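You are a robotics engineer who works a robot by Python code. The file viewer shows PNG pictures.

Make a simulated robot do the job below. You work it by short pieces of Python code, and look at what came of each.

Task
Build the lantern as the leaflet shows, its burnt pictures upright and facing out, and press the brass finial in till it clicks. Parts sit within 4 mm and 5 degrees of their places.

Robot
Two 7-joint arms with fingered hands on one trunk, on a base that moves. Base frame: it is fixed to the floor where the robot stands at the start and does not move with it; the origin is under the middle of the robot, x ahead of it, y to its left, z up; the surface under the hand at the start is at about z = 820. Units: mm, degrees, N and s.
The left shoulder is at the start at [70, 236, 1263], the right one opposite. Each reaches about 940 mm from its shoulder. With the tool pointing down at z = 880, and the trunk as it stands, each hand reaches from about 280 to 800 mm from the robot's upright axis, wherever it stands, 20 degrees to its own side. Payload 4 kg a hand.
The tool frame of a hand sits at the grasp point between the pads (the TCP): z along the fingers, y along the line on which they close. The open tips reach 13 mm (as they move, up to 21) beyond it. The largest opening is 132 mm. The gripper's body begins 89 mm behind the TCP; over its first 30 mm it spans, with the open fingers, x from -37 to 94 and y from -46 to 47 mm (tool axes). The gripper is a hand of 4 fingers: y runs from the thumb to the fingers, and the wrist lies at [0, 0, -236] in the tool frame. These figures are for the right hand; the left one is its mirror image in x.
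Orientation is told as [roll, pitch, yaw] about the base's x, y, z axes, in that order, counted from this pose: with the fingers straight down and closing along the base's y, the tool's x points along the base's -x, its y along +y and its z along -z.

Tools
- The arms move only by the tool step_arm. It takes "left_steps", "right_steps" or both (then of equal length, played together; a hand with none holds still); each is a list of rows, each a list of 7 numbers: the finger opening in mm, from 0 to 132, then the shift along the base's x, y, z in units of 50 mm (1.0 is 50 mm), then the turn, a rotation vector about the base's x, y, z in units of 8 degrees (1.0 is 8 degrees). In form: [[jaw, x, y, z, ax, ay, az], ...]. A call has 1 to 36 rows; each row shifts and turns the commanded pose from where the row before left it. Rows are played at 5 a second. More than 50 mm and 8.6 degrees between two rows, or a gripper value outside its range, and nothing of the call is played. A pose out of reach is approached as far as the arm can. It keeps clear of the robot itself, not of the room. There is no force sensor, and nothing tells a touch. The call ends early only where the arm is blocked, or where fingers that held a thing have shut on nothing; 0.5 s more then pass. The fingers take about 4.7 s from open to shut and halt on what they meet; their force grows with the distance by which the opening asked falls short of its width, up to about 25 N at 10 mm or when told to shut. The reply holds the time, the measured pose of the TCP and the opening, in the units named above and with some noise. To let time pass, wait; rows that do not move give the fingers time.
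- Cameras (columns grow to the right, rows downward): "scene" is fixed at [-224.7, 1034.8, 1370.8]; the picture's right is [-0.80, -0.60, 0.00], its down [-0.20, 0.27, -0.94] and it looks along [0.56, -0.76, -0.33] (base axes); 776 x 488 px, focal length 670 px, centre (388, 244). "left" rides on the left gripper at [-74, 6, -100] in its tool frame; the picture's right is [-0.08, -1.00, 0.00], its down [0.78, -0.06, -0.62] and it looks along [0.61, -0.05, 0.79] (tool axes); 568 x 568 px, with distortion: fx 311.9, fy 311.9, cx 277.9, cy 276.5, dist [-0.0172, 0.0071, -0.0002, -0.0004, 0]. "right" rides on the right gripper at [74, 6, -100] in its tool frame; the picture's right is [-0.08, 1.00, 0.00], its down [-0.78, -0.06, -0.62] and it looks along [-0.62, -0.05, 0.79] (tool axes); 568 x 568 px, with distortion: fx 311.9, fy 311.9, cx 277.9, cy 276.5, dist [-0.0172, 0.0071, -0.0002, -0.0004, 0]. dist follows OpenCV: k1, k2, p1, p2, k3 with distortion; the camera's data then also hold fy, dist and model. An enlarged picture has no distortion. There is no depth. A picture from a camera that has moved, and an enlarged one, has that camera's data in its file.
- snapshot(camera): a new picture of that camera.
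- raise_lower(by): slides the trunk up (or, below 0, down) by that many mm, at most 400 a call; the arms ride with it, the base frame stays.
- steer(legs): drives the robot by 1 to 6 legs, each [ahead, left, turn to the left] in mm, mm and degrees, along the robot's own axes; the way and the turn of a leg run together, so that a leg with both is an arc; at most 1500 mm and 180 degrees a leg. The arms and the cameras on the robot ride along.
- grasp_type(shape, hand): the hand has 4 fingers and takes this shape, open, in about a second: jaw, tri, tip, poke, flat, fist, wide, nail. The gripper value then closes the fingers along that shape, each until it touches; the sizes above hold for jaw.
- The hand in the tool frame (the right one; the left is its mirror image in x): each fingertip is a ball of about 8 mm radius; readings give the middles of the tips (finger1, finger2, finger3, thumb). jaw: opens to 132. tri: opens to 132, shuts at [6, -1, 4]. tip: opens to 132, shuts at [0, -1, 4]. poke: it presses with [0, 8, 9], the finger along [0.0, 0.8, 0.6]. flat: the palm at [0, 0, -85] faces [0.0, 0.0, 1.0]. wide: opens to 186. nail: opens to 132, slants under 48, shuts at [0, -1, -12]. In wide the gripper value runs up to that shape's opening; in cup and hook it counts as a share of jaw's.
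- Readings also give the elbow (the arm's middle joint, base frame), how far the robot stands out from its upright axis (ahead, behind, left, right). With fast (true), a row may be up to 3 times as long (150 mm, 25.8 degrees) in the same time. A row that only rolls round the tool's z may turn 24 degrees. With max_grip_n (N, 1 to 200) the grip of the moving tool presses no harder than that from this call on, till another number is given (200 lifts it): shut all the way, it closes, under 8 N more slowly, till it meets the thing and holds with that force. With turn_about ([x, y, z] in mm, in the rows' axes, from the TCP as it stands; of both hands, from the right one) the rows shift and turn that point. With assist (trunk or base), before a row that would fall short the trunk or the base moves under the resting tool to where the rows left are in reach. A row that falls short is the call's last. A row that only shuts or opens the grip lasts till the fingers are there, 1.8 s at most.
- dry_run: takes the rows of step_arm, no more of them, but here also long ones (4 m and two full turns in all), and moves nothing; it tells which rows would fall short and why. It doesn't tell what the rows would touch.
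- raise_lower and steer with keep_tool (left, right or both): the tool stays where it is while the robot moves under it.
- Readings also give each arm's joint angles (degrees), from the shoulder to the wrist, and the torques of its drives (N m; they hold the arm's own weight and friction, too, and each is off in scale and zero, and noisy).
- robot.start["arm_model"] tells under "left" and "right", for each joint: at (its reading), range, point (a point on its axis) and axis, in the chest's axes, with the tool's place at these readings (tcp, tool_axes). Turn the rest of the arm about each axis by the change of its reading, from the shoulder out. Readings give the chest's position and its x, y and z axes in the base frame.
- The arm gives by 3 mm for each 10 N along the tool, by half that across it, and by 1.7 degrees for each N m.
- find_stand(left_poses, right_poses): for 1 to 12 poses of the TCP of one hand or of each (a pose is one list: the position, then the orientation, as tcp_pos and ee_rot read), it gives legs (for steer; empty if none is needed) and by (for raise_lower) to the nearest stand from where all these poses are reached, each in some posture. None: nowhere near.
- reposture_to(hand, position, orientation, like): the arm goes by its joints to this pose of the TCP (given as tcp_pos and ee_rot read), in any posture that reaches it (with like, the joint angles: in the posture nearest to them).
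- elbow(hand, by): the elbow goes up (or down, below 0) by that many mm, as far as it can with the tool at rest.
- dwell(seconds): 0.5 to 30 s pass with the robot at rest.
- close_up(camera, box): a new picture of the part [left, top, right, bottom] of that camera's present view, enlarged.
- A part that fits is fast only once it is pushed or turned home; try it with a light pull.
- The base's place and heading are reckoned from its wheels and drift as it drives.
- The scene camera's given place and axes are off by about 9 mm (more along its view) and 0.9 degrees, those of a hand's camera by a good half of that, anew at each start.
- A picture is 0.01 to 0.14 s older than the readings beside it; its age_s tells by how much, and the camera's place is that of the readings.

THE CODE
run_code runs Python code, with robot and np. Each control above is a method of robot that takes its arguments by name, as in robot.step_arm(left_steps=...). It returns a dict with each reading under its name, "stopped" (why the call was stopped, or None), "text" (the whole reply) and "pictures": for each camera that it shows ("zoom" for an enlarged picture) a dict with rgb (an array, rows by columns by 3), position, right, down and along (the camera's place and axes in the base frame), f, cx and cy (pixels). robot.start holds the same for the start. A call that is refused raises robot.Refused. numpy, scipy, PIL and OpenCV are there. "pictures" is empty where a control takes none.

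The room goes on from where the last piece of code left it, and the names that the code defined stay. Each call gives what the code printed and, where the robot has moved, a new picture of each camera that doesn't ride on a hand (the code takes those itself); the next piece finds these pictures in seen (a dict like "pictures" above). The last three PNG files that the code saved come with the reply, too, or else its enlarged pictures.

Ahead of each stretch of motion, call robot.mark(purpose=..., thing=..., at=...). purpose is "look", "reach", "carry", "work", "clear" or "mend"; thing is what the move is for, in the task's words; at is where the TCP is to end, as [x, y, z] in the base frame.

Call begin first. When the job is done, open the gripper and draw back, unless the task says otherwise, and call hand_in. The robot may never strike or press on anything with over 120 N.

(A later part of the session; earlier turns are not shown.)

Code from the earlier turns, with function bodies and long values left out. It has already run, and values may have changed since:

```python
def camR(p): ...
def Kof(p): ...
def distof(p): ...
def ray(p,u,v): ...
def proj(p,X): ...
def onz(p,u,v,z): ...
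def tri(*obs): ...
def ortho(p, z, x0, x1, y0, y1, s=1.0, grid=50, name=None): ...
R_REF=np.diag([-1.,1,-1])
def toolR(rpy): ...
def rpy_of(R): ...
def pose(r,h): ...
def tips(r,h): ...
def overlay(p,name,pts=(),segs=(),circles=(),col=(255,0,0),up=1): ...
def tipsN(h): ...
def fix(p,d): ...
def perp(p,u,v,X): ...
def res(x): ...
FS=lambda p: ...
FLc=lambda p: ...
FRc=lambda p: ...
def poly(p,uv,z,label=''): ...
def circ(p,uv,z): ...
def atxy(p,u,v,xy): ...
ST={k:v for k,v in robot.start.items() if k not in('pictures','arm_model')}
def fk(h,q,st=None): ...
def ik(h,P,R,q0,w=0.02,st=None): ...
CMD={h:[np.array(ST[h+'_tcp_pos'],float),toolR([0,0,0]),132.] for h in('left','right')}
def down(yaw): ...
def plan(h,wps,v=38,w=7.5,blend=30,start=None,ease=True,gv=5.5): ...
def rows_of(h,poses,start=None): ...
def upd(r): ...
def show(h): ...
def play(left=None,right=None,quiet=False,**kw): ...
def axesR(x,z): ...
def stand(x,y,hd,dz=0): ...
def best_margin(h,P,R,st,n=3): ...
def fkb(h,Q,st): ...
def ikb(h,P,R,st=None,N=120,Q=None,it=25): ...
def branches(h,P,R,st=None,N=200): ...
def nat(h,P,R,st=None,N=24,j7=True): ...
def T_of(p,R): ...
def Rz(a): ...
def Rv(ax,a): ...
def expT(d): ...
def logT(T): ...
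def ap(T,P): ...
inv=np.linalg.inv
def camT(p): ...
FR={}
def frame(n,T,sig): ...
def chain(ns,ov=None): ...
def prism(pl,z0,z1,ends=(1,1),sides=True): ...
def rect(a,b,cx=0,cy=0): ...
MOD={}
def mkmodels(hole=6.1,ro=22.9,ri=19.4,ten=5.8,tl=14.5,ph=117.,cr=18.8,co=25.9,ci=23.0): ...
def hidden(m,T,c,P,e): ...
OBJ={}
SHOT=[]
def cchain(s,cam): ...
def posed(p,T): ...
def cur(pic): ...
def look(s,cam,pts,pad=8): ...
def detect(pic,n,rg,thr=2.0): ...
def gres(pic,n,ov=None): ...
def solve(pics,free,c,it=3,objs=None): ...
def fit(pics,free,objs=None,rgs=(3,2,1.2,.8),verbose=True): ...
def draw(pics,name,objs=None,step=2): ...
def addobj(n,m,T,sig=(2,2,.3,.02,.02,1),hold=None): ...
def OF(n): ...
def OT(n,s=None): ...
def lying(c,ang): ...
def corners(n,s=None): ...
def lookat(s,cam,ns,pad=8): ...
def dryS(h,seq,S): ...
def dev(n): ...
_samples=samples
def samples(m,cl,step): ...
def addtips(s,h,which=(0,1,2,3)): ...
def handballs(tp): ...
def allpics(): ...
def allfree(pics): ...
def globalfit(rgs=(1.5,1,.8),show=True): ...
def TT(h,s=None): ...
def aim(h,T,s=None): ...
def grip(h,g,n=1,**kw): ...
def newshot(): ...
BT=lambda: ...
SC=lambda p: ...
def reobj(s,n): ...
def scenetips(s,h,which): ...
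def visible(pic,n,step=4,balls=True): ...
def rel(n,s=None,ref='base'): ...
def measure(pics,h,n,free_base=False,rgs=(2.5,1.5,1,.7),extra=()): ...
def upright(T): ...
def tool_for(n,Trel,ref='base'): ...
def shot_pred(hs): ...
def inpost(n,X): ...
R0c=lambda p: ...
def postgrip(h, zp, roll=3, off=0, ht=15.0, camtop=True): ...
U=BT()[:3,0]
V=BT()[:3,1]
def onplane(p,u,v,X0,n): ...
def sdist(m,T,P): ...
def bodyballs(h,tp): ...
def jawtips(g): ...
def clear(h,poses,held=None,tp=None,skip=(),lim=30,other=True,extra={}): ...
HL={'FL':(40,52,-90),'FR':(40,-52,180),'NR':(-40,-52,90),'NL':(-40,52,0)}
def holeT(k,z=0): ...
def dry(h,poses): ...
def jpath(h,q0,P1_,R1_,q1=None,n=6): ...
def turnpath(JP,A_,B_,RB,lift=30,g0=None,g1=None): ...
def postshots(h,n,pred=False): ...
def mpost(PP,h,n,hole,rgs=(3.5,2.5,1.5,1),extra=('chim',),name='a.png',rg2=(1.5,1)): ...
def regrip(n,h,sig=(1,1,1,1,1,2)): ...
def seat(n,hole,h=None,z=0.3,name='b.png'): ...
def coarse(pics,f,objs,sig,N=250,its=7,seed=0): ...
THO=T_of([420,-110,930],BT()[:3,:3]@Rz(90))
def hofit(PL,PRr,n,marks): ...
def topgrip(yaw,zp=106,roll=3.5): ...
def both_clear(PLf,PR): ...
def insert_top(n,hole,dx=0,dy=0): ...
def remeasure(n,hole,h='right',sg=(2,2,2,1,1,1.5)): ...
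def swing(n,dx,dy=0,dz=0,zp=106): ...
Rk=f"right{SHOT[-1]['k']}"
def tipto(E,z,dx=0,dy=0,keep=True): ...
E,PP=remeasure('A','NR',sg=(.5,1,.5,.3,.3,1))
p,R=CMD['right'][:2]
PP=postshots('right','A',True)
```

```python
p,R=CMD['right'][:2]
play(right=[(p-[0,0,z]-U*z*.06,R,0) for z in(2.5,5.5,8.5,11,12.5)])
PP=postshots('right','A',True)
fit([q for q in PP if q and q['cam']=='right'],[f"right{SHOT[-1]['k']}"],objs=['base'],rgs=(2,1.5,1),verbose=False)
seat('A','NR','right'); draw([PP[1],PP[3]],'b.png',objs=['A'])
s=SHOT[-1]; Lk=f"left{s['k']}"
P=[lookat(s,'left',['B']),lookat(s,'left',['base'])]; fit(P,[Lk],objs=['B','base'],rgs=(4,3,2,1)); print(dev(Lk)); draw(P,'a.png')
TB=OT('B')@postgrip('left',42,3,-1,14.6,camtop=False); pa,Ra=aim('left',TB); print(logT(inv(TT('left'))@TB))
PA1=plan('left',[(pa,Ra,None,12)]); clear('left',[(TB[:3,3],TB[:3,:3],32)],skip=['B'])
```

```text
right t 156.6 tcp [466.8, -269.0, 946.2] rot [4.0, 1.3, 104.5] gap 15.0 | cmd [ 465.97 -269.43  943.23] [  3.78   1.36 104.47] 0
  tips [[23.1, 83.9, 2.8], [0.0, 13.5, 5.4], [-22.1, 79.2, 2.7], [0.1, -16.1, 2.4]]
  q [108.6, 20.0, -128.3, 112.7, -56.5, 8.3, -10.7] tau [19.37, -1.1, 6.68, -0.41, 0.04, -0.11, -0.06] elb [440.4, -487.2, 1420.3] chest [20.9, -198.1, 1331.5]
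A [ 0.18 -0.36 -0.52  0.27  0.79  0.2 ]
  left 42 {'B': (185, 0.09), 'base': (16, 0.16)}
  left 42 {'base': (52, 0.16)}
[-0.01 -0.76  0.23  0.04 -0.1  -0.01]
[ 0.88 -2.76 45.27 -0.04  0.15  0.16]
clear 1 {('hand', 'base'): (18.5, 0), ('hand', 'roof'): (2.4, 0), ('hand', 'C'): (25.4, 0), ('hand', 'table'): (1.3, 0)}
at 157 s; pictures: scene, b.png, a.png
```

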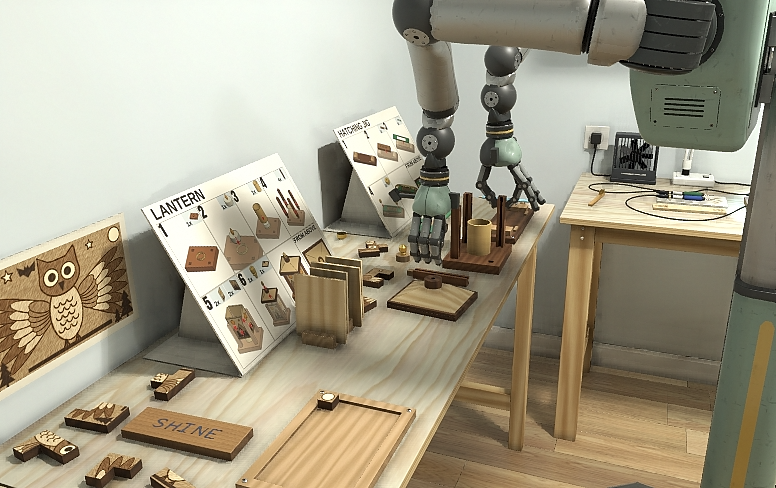

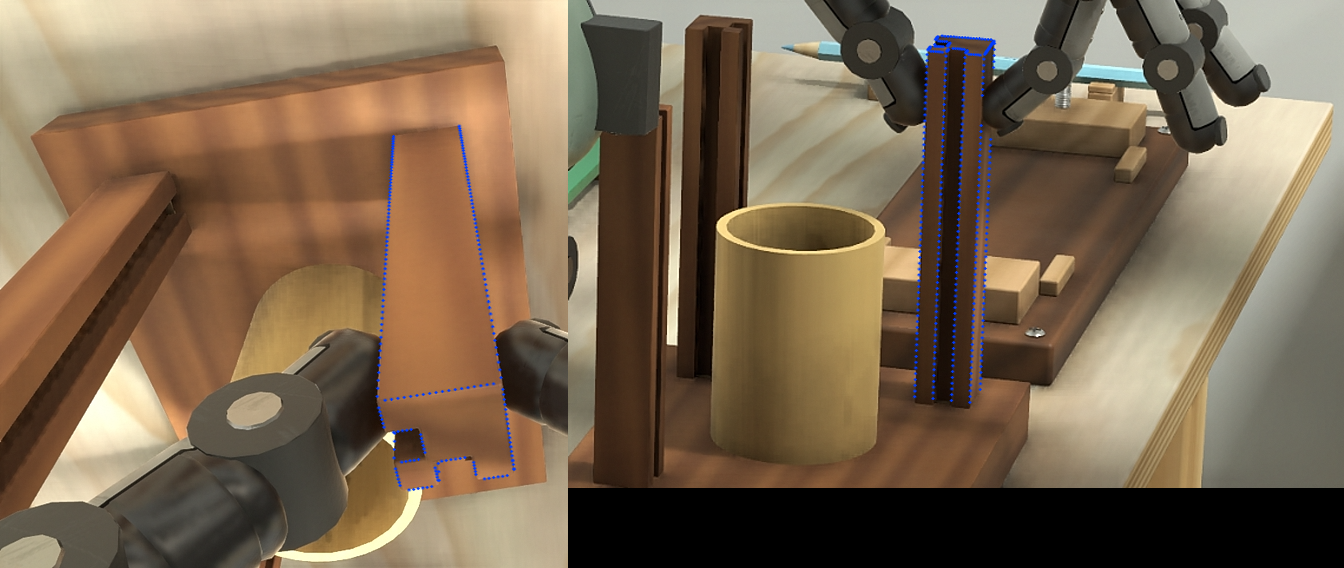

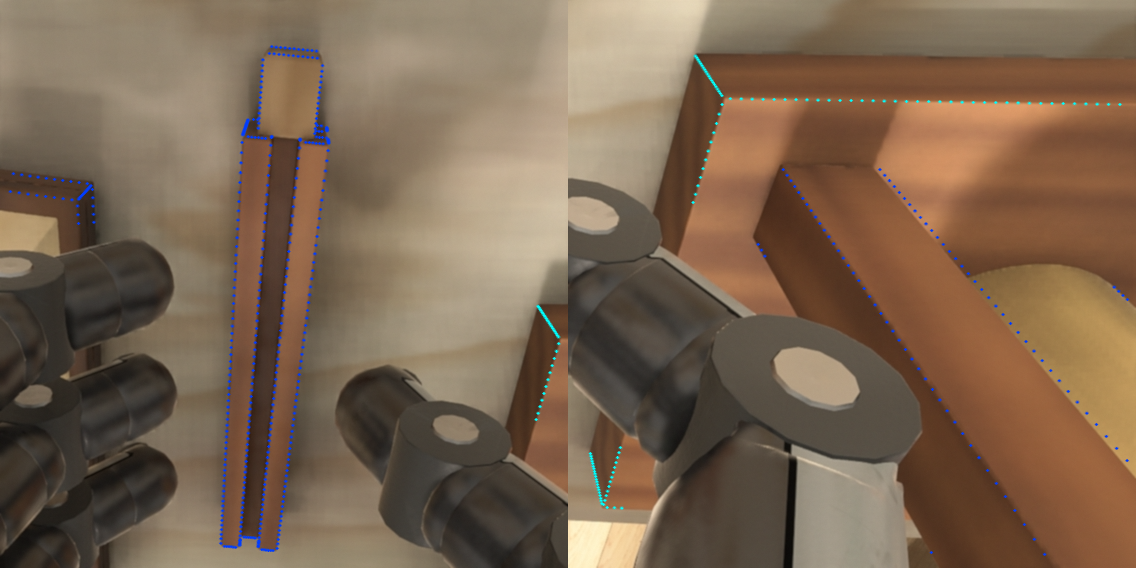

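```python
robot.mark(purpose='reach',thing='post',at=[float(x) for x in TB[:3,3]])
pr,Rr=CMD['right'][:2]
play(left=PA1,right=[(pr,Rr,34)],quiet=True)
grip('left',0,max_grip_n=8); show('right')
addobj('A','post',BT()@holeT('NR',-.4),(.5,.5,1,1,1,1.5))
Ga=postgrip('left',42,4,-1.5,13,camtop=False); TLh=THO@Ga
addobj('B','post',inv(Ga),(4,4,3,3,3,5),'left'); s=newshot()
A_=pa+[0,8,85]; B_=TLh[:3,3]-[0,2,2]
qa=ik('left',A_,Ra,ST['left_joint angles'])[0]; qb=ik('left',B_,TLh[:3,:3],[40,60,-90,106,10,37,-45])[0]
JP,_=jpath('left',qa,None,None,qb,8)
PA2=plan('left',[(pa+[0,0,20],None,None,10),(A_,None,None,25)]+turnpath(JP,A_,B_,TLh[:3,:3],20),w=7,blend=14,v=32)
clear('left',PA2,held='B',lim=45); dry('left',PA2)
Gt=topgrip(90); Tg=THO@Gt
PR=plan('right',[(pr+[0,0,50],None,34,14),(pr+[-15,30,140],down(150),34,20),(Tg[:3,3]+[0,0,52],Tg[:3,:3],34,12)],blend=30)
clear('right',PR,tp=ST['right_fingertips'],other=False); dry('right',PR); both_clear(PA2,PR)
Q=_samples(MOD['post'],np.array([500.,0,0]),6)[0]; Br=bodyballs('right',ST['right_fingertips'])
print([int((np.linalg.norm(ap(T_of(*PA2[min(i,len(PA2)-1)][:2])@inv(Ga),Q)[:,None]-ap(T_of(*PR[min(i,len(PR)-1)][:2]),Br[:,:3]),axis=2)-Br[:,3]).min()) for i in range(max(len(PR),len(PA2)))])
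```

```text
left t 159.9 tcp [507.7, -54.3, 835.9] rot [2.7, 0.0, 12.5] gap 12.5 | cmd [507.79 -54.88 831.16] [ 3.04  0.15 12.13] 0
  tips [[-22.5, 12.0, 6.3], [-0.1, 12.5, 4.7], [23.0, 11.9, 5.7], [-0.6, -19.0, 3.9]]
  q [91.5, 13.1, -127.4, 90.0, -55.6, 1.0, -96.5] tau [21.66, -0.4, 4.15, -2.26, -0.61, -0.19, 0.21] elb [397.4, 133.8, 1319.7] chest [20.2, -198.3, 1328.9]
right t 159.9 tcp [466.1, -271.0, 945.4] rot [4.1, 1.3, 104.5] gap 34.4 | cmd [ 465.97 -269.43  943.23] [  3.78   1.36 104.47] 34
  tips [[22.8, 102.8, -12.2], [-0.6, 25.0, 4.0], [-23.1, 103.2, -12.2], [-0.3, -27.3, 3.2]]
  q [108.8, 20.1, -128.3, 112.8, -56.7, 8.5, -10.7] tau [20.78, 0.02, 7.44, -0.41, -0.03, 0.04, 0.0] elb [441.6, -488.5, 1419.2] chest [20.2, -198.3, 1328.9]
clear 24 {('hand', 'base'): (20.0, 0), ('hand', 'roof'): (11.1, 0), ('hand', 'C'): (26.2, 1), ('hand', 'table'): (0.6, 0), ('held', 'roof'): (40.5, 1), ('held', 'table'): (1.6, 0)}
every row is in reach
clear 23 {('hand', 'A'): (8.3, 0), ('hand', 'D'): (14.5, 0)}
every row is in reach
hands [105, 105, 105, 108, 110, 117, 129, 129, 130, 132, 133, 132, 129, 125, 120, 109, 98, 89, 81, 77, 74, 75, 78, 79]
[206, 208, 208, 206, 200, 192, 179, 168, 158, 147, 134, 120, 104, 87, 72, 59, 47, 38, 33, 30, 30, 32, 34, 35]
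at 160 s; pictures: scene
```

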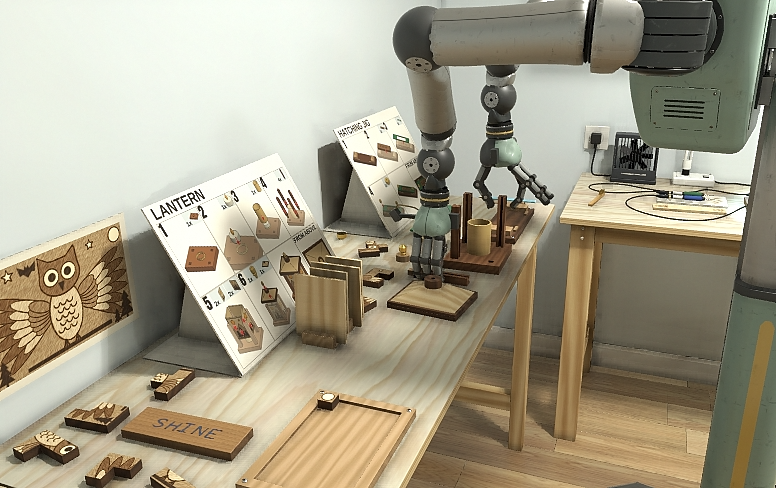

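```python
robot.mark(purpose='carry',thing='post',at=[float(x) for x in B_])
play(left=PA2,right=PR)
s=newshot(); Lk=f"left{s['k']}"; Rk=f"right{s['k']}"
PL=[lookat(s,'left',['B']),lookat(s,'left',['C','D']),lookat(s,'left',['A'])]; PRr=[lookat(s,'right',['B'],15),lookat(s,'right',['roof']),lookat(s,'right',['base'])]
hofit(PL,PRr,'B',['roof','base']); draw([PL[0],PRr[0],PRr[2]],'a.png')
print(logT(inv(TT('right'))@OT('B')@Gt)); print(logT(inv(THO)@OT('B')))
```

```text
left t 165.9 tcp [417.7, -106.8, 973.3] rot [-12.7, 89.7, 90.7] gap 12.8 | cmd [ 417.36 -108.52  970.  ] [ 114.55   89.99 -142.17] 0.0
  tips [[-23.0, 11.7, 5.0], [-0.1, 12.5, 4.7], [23.0, 11.9, 5.7], [-0.6, -19.0, 3.9]]
  q [37.1, 60.1, -86.9, 106.6, 5.2, 38.4, -47.1] tau [13.43, 6.73, 5.1, 3.6, 1.26, 0.62, 0.17] elb [153.8, 338.2, 1174.9] chest [21.2, -196.0, 1334.0]
right t 165.9 tcp [419.8, -110.8, 1092.6] rot [3.6, -0.2, -162.7] gap 34.4 | cmd [ 420.39 -111.18 1092.08] [   3.5    -0.01 -162.73] 34.0
  tips [[22.8, 102.8, -12.2], [-0.6, 25.0, 4.0], [-23.1, 103.2, -12.2], [-0.3, -27.3, 3.2]]
  q [129.0, -2.5, -116.6, 109.0, -54.9, 28.9, -81.3] tau [18.3, 5.57, 6.87, -3.38, -0.12, -0.11, -0.01] elb [381.1, -355.1, 1539.9] chest [21.2, -196.0, 1334.0]
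0.76 0.8 0.84
[-3.77  0.45 -1.42  0.08  0.    0.01] [ 1.54  1.79  1.94 -0.16  0.15  0.17] [-2.99 -1.48  0.43  0.45 -0.55  1.03]
[ 2.15 -0.19 51.55  1.21 -0.26 -1.1 ]
[-2.08 -2.04  0.46  0.35 -0.82  1.15]
at 166 s; pictures: scene, a.png
```

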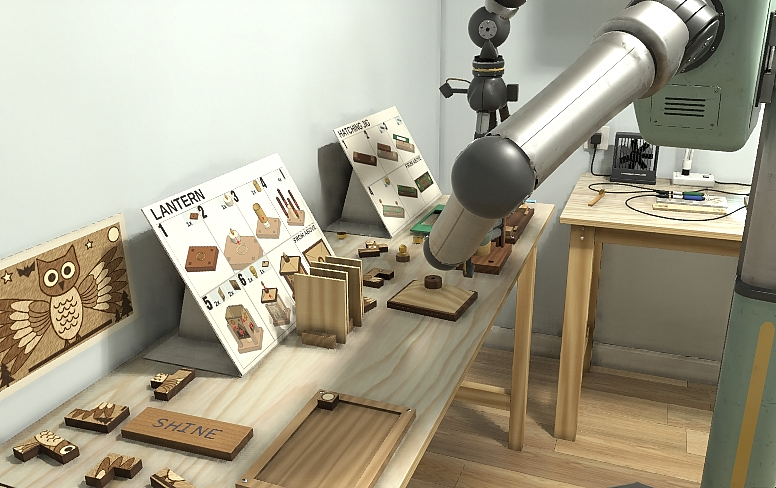

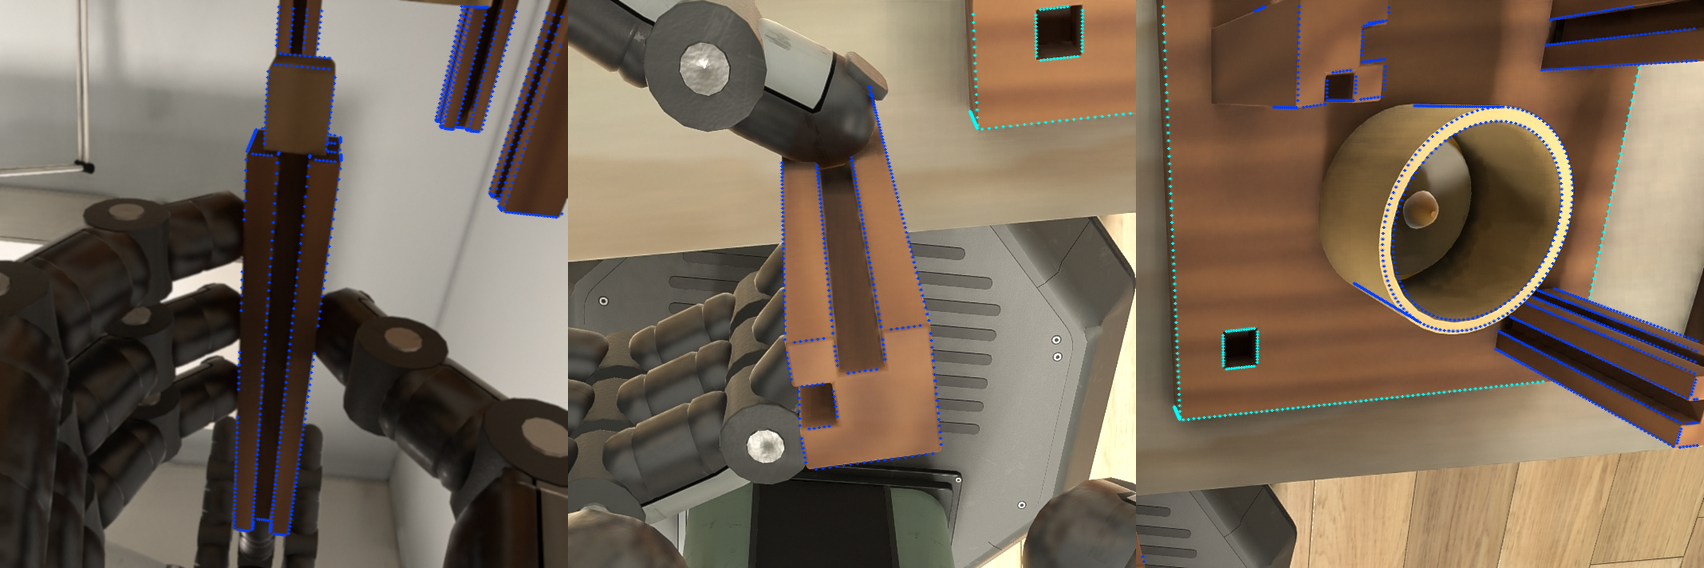

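```python
Tg=OT('B')@Gt@T_of([-1,0,0],np.eye(3)); p,R=aim('right',Tg)
robot.mark(purpose='reach',thing='post',at=[float(x) for x in Tg[:3,3]])
play(right=plan('right',[(p+[0,0,32],R,34,14),(p,R,29,12)],blend=10),quiet=True)
grip('right',0,max_grip_n=8)
regrip('B','left'); s=shot_pred(['left','right'])
PL=[lookat(s,'left',['B']),lookat(s,'left',['C','D']),lookat(s,'left',['A'])]; PRr=[lookat(s,'right',['B'],15),lookat(s,'right',['roof']),lookat(s,'right',['base'])]
hofit(PL,PRr,'B',['roof','base']); print(logT(inv(TT('right'))@OT('B')@Gt))
e=look(s,'left',tips(ST,'right')[[1,3]],15); draw([e,PRr[0]],'a.png',objs=['B'])
```

```text
right t 169.0 tcp [422.9, -114.3, 1042.3] rot [2.5, -0.3, -161.4] gap 14.6 | cmd [ 422.46 -114.02 1040.65] [   2.29   -0.34 -161.64] 0
  tips [[22.6, 95.2, -5.2], [-0.5, 14.8, 4.9], [-22.6, 94.7, -4.9], [-0.2, -16.2, 3.4]]
  q [123.2, -3.1, -120.3, 109.2, -52.2, 22.0, -82.5] tau [18.6, 4.41, 6.66, -2.89, -0.18, 0.03, -0.06] elb [399.1, -348.9, 1508.6] chest [21.2, -196.0, 1334.0]
0.85 0.86 0.86
[-3.71  0.61 -1.4   0.06  0.03 -0.02] [ 0.73  0.55  2.22 -0.12  0.17  0.15] [-0.09 -0.47  0.14 -0.01 -0.71 -0.82]
[ 1.51  0.54 -0.32  0.68 -0.28  0.94]
at 169 s; pictures: scene, a.png
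```

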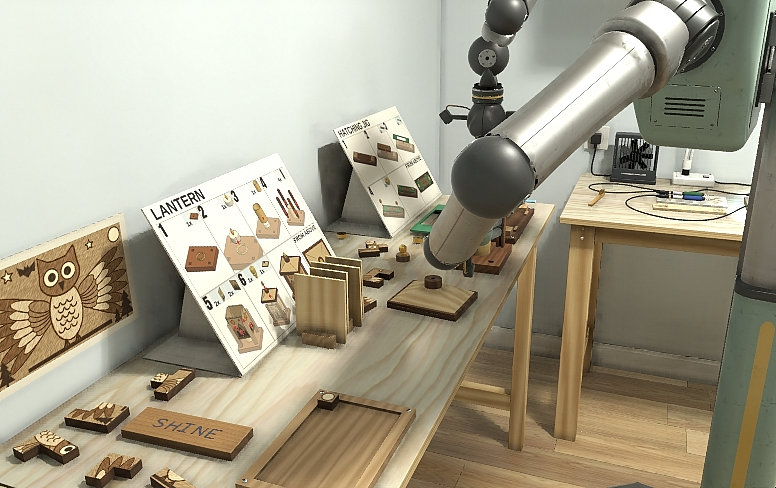

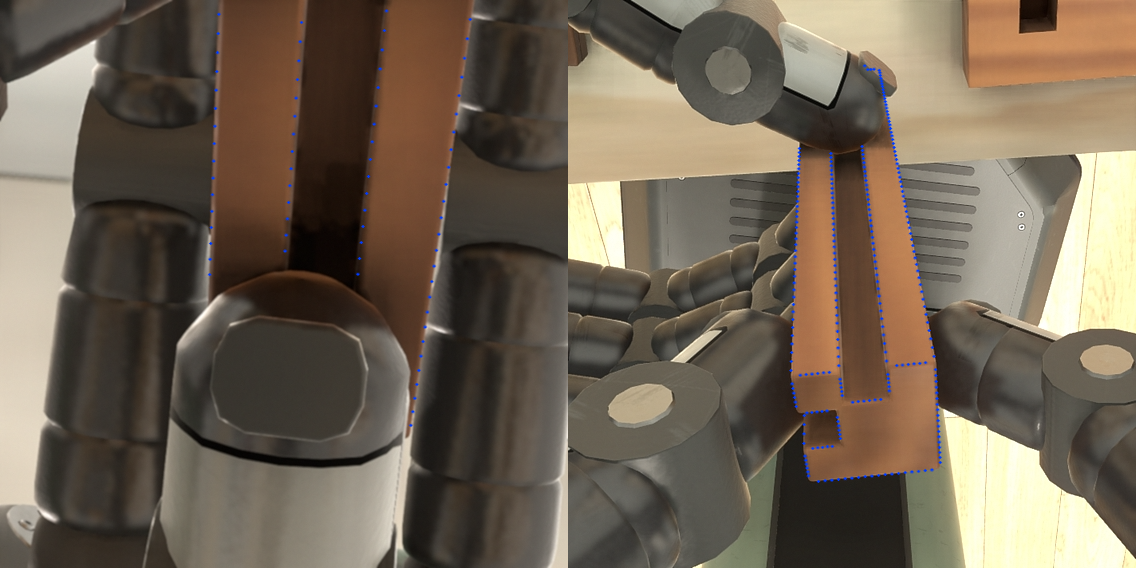

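```python
Gr=inv(TT('right'))@OT('B')
robot.mark(purpose='clear',thing='post',at=[float(x) for x in CMD['left'][0]+V*45])
grip('left',32,quiet=True)
addobj('B','post',Gr,(5,5,2,3,3,5),'right'); s=shot_pred(['left','right'])
P=[lookat(s,'left',['B'],15),lookat(s,'right',['B'],15)]
print(coarse(P,OF('B'),['B'],(3,3,1,1.5,1.5,3))); fit(P,[OF('B')],objs=['B'],rgs=(1.5,1)); print(dev(OF('B')),ST['right_fingertips']); draw(P,'a.png',objs=['B'])
pr,Rr=aim('right',tool_for('B',holeT('NL',27))); print(pr,rpy_of(Rr))
p=CMD['right'][0]
PR=plan('right',[(p-V*22,None,None,8),(pr+[0,0,35]-U*3,Rr,None,20),(pr,None,None,12)],blend=12,w=7)
clear('right',PR,held='B',other=False)
def panelgrip(yaw,depth=8,y=-1,roll=4.5):
    R=Rz(yaw)@R_REF@Rv([1,0,0],-roll); return T_of(np.array([0,0,-depth])-R@[0,y,4],R)
TP=OT('P1')@panelgrip(0); print(TP[:3,3],rpy_of(TP[:3,:3]))
p,R=CMD['left'][:2]; A_=p+V*40+[0,0,12]; B_=TP[:3,3]+[0,-2,85]
qa=ik('left',A_,R,ST['left_joint angles'])[0]; m,qb,_=nat('left',B_,TP[:3,:3],None,100); print(qa,qb,m)
JP,_=jpath('left',qa,None,None,qb,8)
PLf=plan('left',[(A_,None,None,14)]+turnpath(JP,A_,B_,TP[:3,:3],30,32,10)+[(TP[:3,3]+[0,-2,30],None,None,18)],w=7.5,blend=14)
clear('left',PLf,skip=['B'],other=False,lim=45); dry('left',PLf); dry('right',PR); both_clear(PLf,PR)
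```

```text
0.87
  left 46 {'B': (159, 0.24)}
  right 46 {'B': (145, 0.11)}
[-0.44  0.6   0.61  0.35  0.15  1.9 ] [[22.6, 85.1, 0.5], [-0.5, 14.8, 4.9], [-23.0, 79.1, 3.6], [-0.2, -16.2, 3.4]]
[ 435.06 -170.62  975.9 ] [  3.66   0.37 106.13]
clear 21 {('held', 'base'): (12.3, 20), ('held', 'chim'): (29.3, 20)}
[533.34 197.24 937.32] [ 5.28 -0.06 16.05]
[ 36.6   65.06 -86.72 107.38   5.81  42.68 -46.35] [ 115.76   41.05 -131.3    93.95  -69.92   14.65 -121.34] 14.079828796416805
clear 25 {('hand', 'roof'): (33.4, 0), ('hand', 'P1'): (16.1, 24), ('hand', 'P2'): (20.3, 24), ('hand', 'P3'): (36.6, 24)}
every row is in reach
every row is in reach
hands [32, 30, 33, 37, 43, 53, 67, 83, 102, 121, 138, 156, 174, 192, 207, 219, 231, 241, 249, 259, 254, 256, 255, 255, 255]
at 171 s; pictures: scene, a.png
```

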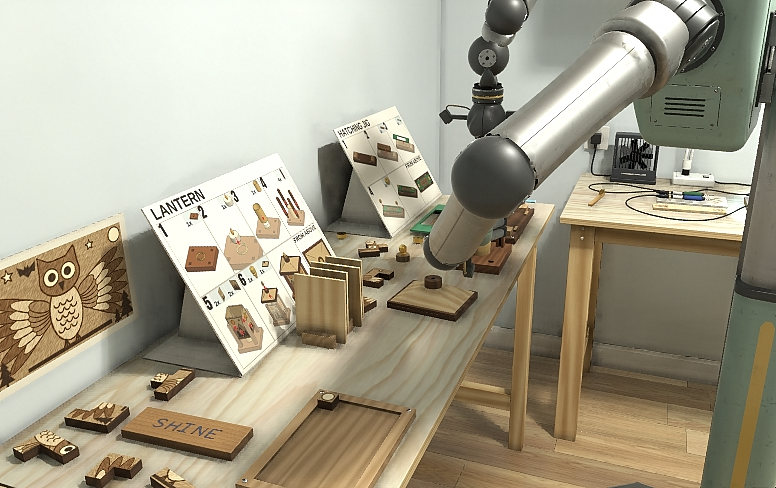

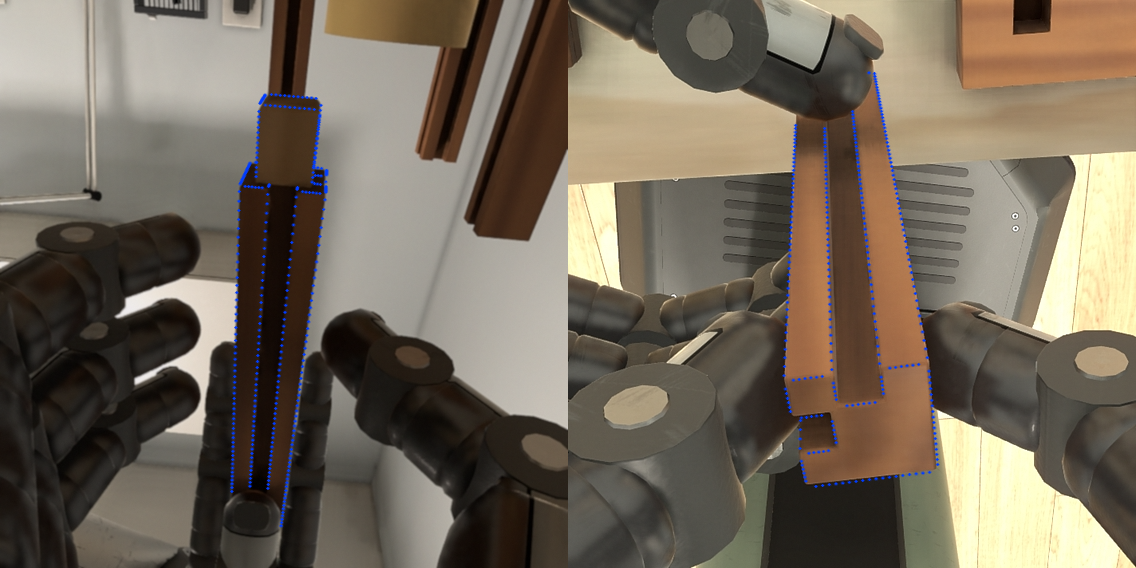

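```python
robot.mark(purpose='carry',thing='post',at=[float(x) for x in pr-[0,0,27]])
play(left=PLf,right=PR)
regrip('B','right',(3,3,2,2,2,3)); PP=postshots('right','B'); s=SHOT[-1]; Rk=f"right{s['k']}"
print(coarse(PP[:3],Rk,['base','chim','C','A'],(2,2,2,.2,.2,.2)),coarse(PP,OF('B'),['B'],(3,3,1.5,1.5,1.5,3)))
E=mpost(PP,'right','B','NL',rgs=(1,),extra=(),rg2=(1,)); draw([PP[1],PP[3]],'b.png')
```

```text
left t 176.0 tcp [533.0, 198.3, 968.4] rot [5.3, -0.2, 16.0] gap 11.2 | cmd [533.34 195.24 967.32] [ 5.28 -0.06 16.05] 10.0
  tips [[-23.0, 12.9, 5.1], [-0.1, 13.3, 4.9], [22.8, 12.6, 5.8], [0.4, -15.1, 3.1]]
  q [105.9, 43.8, -124.7, 91.8, -70.3, 7.5, -123.6] tau [22.96, -2.21, 6.09, -2.91, -0.18, -0.33, 0.13] elb [303.1, 288.2, 1387.0] chest [21.3, -196.7, 1332.9]
right t 176.0 tcp [434.6, -172.0, 977.8] rot [4.0, 0.5, 106.1] gap 14.5 | cmd [ 435.06 -170.62  975.9 ] [  3.66   0.37 106.13] 0.0
  tips [[23.7, 81.6, 3.2], [-0.5, 14.8, 4.9], [-23.0, 79.1, 3.6], [-0.2, -16.2, 3.4]]
  q [108.1, 8.6, -118.6, 109.9, -60.6, 12.1, -1.4] tau [20.6, 0.92, 8.2, -0.78, 0.0, 0.12, 0.02] elb [446.4, -416.3, 1426.3] chest [21.3, -196.7, 1332.9]
0.8 0.83
 fit [('r', {'base': (34, 0.1), 'B': (184, 0.08)}), ('r', {'base': (78, 0.16), 'B': (173, 0.1)}), ('r', {'base': (25, 0.18), 'B': (94, 0.07)}), ('s', {'base': (72, 0.09), 'B': (157, 0.12)}), ('s', {'base': (114, 0.11), 'B': (71, 0.13)}), ('s', {'base': (141, 0.1), 'B': (63, 0.11)})]
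 tool dev [ 2.13 -0.1   1.94 -0.18 -0.13  0.03] grip [ 0.2  -0.16 -0.11  0.02 -0.07 -0.49]
 shoulder [-0.3   1.42 27.65  0.29 -0.11 -0.51] tip [-0.28  1.5  12.95]
at 176 s; pictures: scene, a.png, b.png
```

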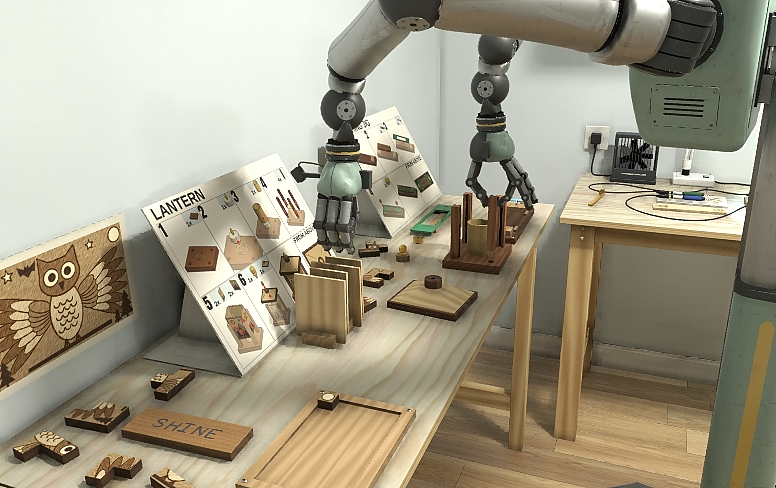

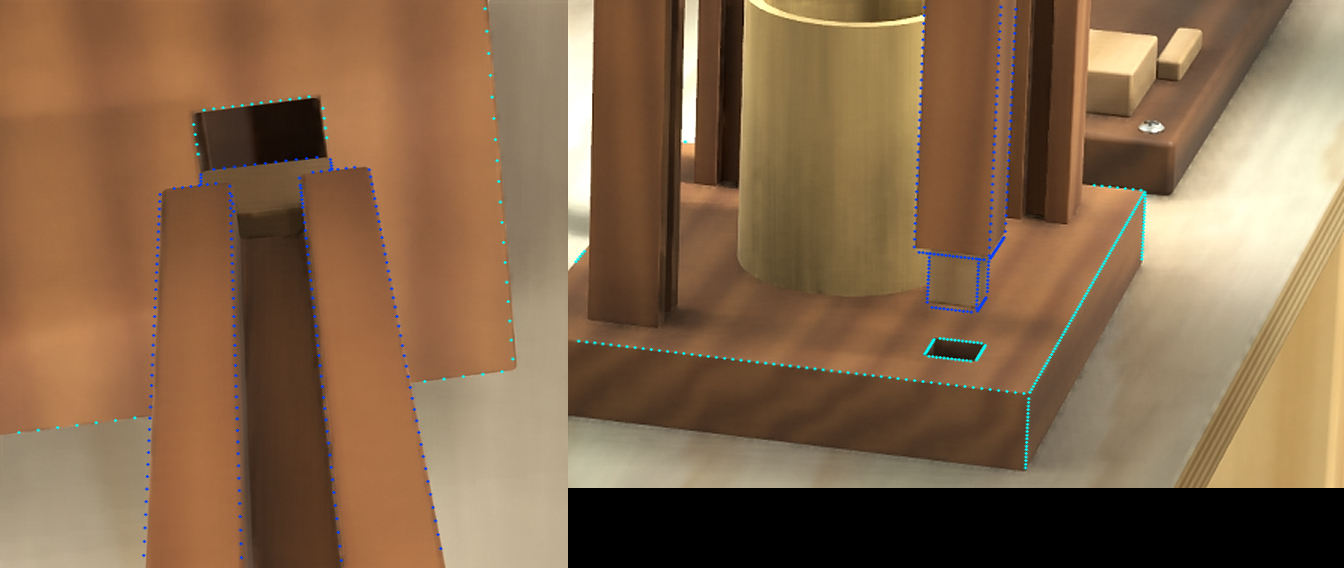

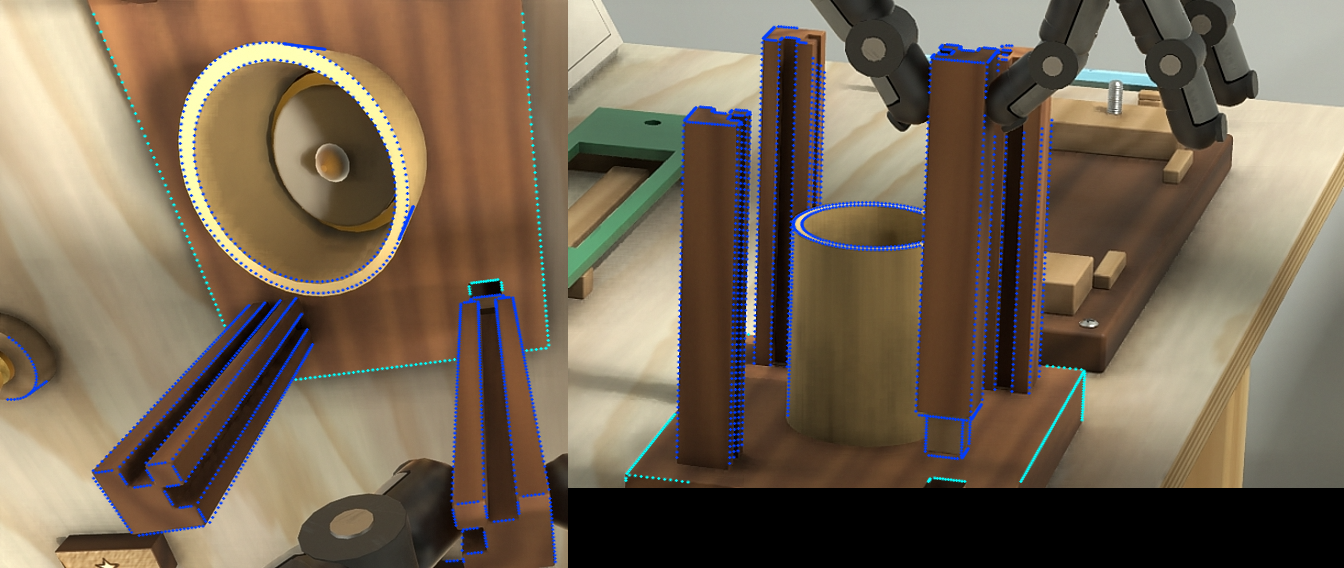

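```python
p,R=aim('right',tool_for('B',holeT('NL')@tipto(E,1.1)))
play(right=plan('right',[(p+[0,0,5],R,None,4),(p,R,None,3)],blend=0),quiet=True)
regrip('B','right',(1,1,1,1,1,2)); PP=postshots('right','B',True); E=mpost(PP,'right','B','NL',rgs=(1.5,1),extra=(),rg2=(.8,))
```

```text
fit [('r', {'base': (30, 0.08), 'B': (177, 0.08)}), ('r', {'base': (74, 0.15), 'B': (168, 0.12)}), ('r', {'base': (22, 0.2), 'B': (88, 0.08)}), ('s', {'base': (106, 0.12), 'B': (162, 0.13)}), ('s', {'base': (88, 0.09), 'B': (71, 0.11)}), ('s', {'base': (117, 0.09), 'B': (69, 0.08)})]
 tool dev [ 1.22 -1.28  0.81 -0.14 -0.13  0.04] grip [-0.03  0.24 -0.02  0.14  0.02  0.11]
 shoulder [-0.18  0.66 15.43  0.4  -0.03  0.07] tip [-0.17  0.76  0.73]
at 178 s; pictures: scene, a.png
```

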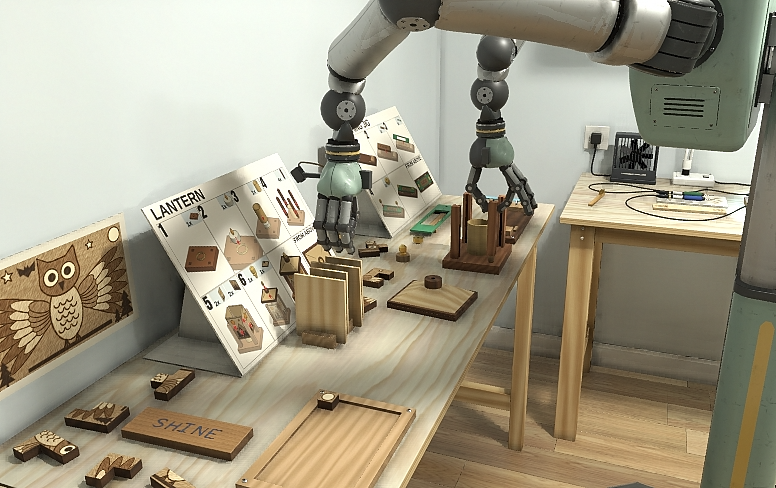

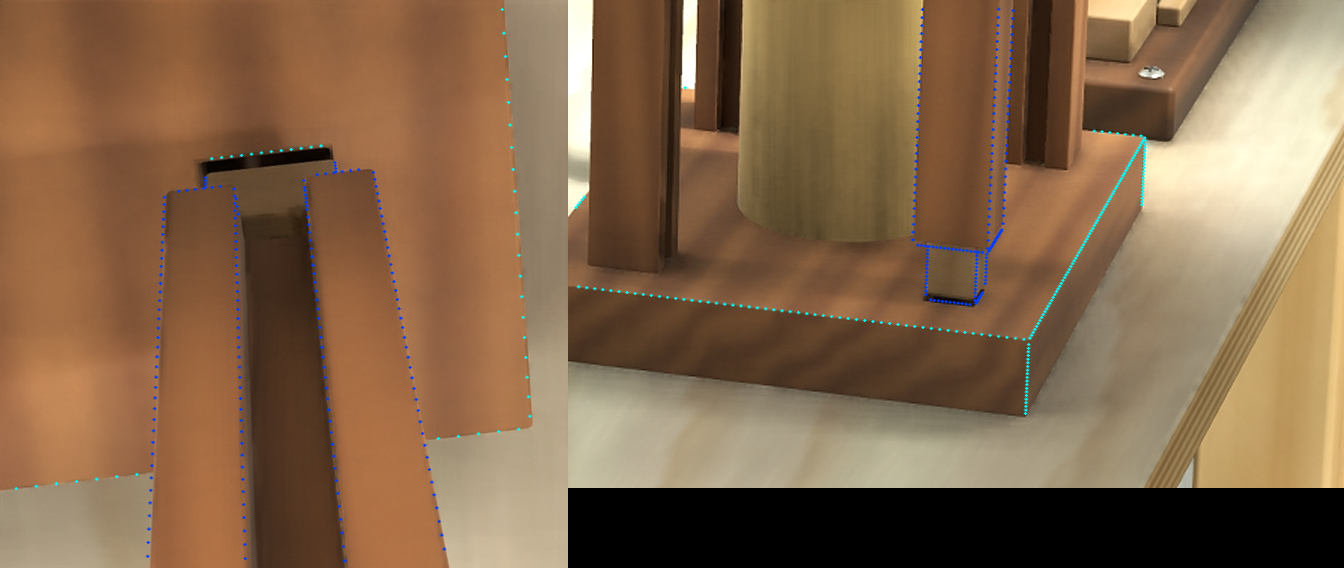

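```python
p,R=CMD['right'][:2]; p=p+U*.35-V*.5
robot.mark(purpose='work',thing='post',at=[float(x) for x in p-[0,0,15.5]])
play(right=[(p-[0,0,z],R,0) for z in(0.2,1.3,2.8,4.8)])
regrip('B','right'); PP=postshots('right','B',True); draw([PP[2],PP[4]],'a.png',objs=[])
```

```text
right t 178.6 tcp [436.7, -172.2, 961.5] rot [4.0, 0.5, 106.6] gap 14.5 | cmd [ 436.24 -172.35  959.25] [  3.66   0.37 106.64] 0
  tips [[23.7, 81.6, 3.2], [-0.5, 14.8, 4.9], [-23.0, 79.1, 3.6], [-0.2, -16.2, 3.4]]
  q [106.2, 8.2, -120.0, 108.7, -59.8, 10.5, -2.9] tau [20.55, 0.69, 7.78, -0.47, 0.03, -0.01, -0.01] elb [445.8, -413.5, 1416.1] chest [21.3, -196.6, 1332.9]
at 179 s; pictures: scene, a.png
```

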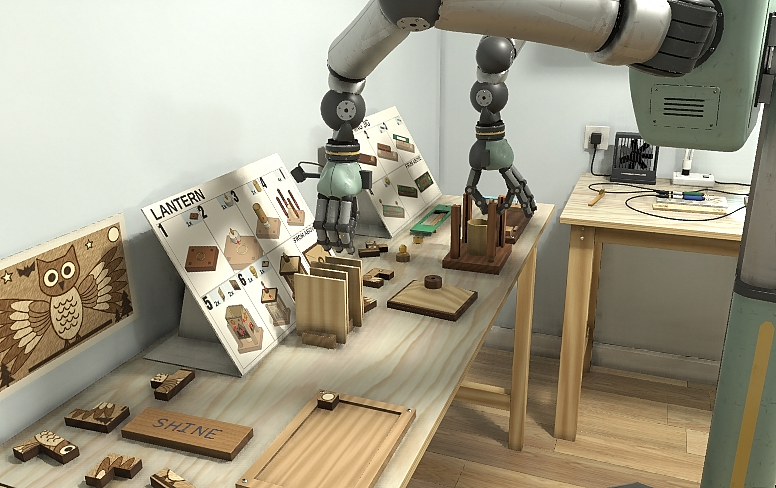

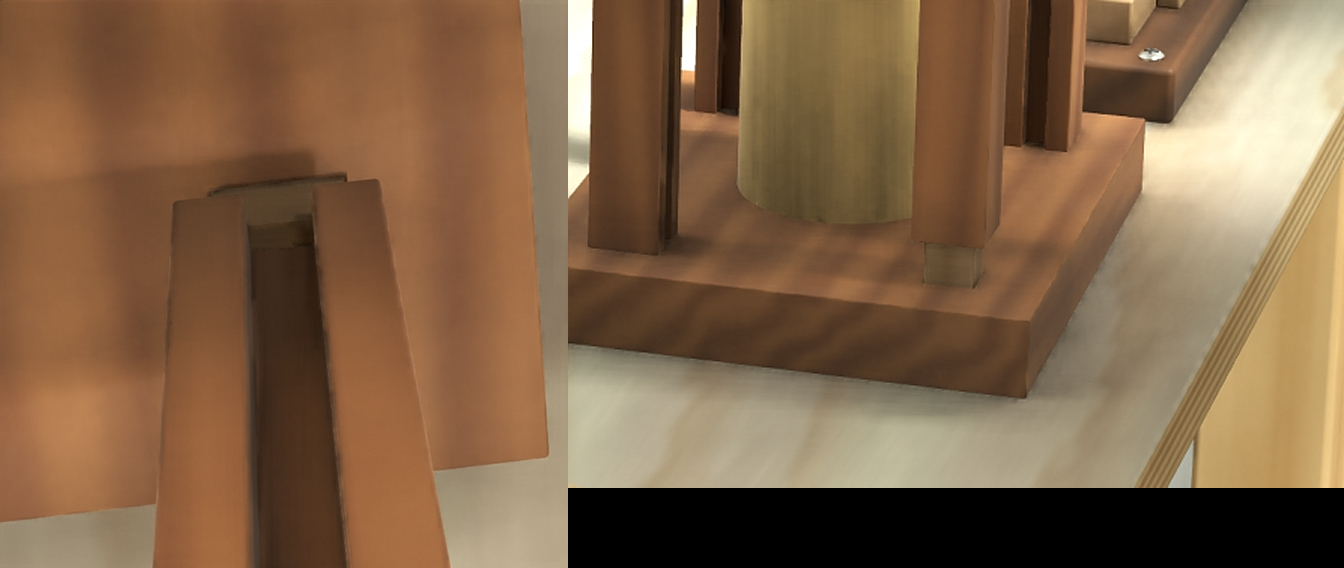

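```python
p,R=CMD['right'][:2]
play(right=[(p-[0,0,z]+V*z*.05,R,0) for z in(2.5,5.5,8.5,11,12.5)])
PP=postshots('right','B',True)
fit([q for q in PP if q and q['cam']=='right'],[f"right{SHOT[-1]['k']}"],objs=['base'],rgs=(2,1.5,1),verbose=False)
seat('B','NL','right'); assert rel('B')[2,3]<0.4
park=np.array([450,-440,1050.])
robot.mark(purpose='clear',thing='post',at=park.tolist())
grip('right',34,quiet=True); p=CMD['right'][0]
PR=plan('right',[(p+[0,0,55],None,34,14),(park,down(80),90,30)],blend=25)
clear('right',PR,tp=ST['right_fingertips']); assert dry('right',PR)
play(right=PR)
POSTS={'C':'FL','D':'FR','A':'NR','B':'NL'}
def newposts(sig=(.3,.3,.3,.7,.7,1.5),reset=False):
    for n,k in POSTS.items(): addobj(n,'post',BT()@holeT(k,-.4) if reset else FR[OF(n)]['T'],sig)
def showposts():
    for n,k in POSTS.items(): print('  ',k,'top',ap(rel(n),[0,0,120])-[HL[k][0],HL[k][1],0],'yaw',round(logT(inv(holeT(k))@rel(n))[5],1))
newposts(reset=True); s=newshot(); Rk=f"right{s['k']}"; Lk=f"left{s['k']}"
P=[lookat(s,'right',['base','A','B','C','D']),lookat(s,'scene',['base','A','B','C','D'],2)]
coarse(P[:1],Rk,['base','chim'],(2,2,2,.2,.2,.2)); fit(P,[Rk]+[OF(n) for n in POSTS],objs=['base',*POSTS],rgs=(1.5,1,.7)); showposts(); draw(P,'a.png')
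PN=['P1','P2','P3','P4']
for n in PN: addobj(n,OBJ[n][0],FR[OF(n)]['T'],(2,2,.5,1,.1,1.5)); reobj(s,n)
Q=[lookat(s,'left',['P1','P2'],5),lookat(s,'left',['P3','P4'],5),lookat(s,'left',['roof']),lookat(s,'scene',['P1','P4'],12),look(s,'scene',[OT('P1')[:3,3],OT('P4')[:3,3]],45)]
draw(Q[:3],'b.png'); draw(Q[3:],'c.png')
```

```text
right t 179.8 tcp [436.2, -171.1, 948.5] rot [3.9, 0.4, 106.7] gap 14.6 | cmd [ 436.05 -171.76  946.75] [  3.66   0.37 106.64] 0
  tips [[23.7, 81.6, 3.2], [-0.5, 14.8, 4.9], [-23.0, 79.1, 3.6], [-0.2, -16.2, 3.4]]
  q [104.8, 7.7, -120.7, 107.9, -59.2, 9.4, -3.2] tau [19.23, 0.42, 7.3, -0.5, 0.09, -0.01, -0.05] elb [449.6, -411.3, 1406.1] chest [21.1, -196.6, 1333.0]
B [ 0.39  0.64 -0.58  0.18  0.02  0.25]
clear 16 {('hand', 'B'): (8.4, 0), ('hand', 'C'): (16.2, 0)}
every row is in reach
right t 185.8 tcp [450.6, -440.0, 1051.8] rot [0.2, -0.2, 80.2] gap 88.2 | cmd [ 450. -440. 1050.] [ 0.  0. 80.] 90.0
  tips [[22.8, 102.0, -12.1], [-0.2, 53.1, 5.3], [-22.7, 103.2, -12.7], [-0.2, -55.0, 3.9]]
  q [127.8, 56.2, -130.2, 130.4, -71.2, 10.6, -5.7] tau [14.26, -7.12, 7.85, -1.33, 0.11, 0.1, 0.0] elb [316.5, -679.8, 1447.6] chest [21.7, -198.2, 1332.3]
  right 51 {'base': (126, 0.15), 'C': (175, 0.16), 'D': (190, 0.12), 'A': (133, 0.09), 'B': (194, 0.1)}
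  scene 51 {'base': (117, 0.14), 'C': (189, 0.09), 'D': (180, 0.12), 'A': (167, 0.11), 'B': (135, 0.12)}
   FL top [  0.2   -0.13 119.47] yaw -0.4
   FR top [  0.17  -0.15 119.39] yaw -0.3
   NR top [  0.5    0.03 119.41] yaw -0.0
   NL top [  0.59   0.18 119.52] yaw -0.1
at 186 s; pictures: scene, a.png, b.png, c.png
```

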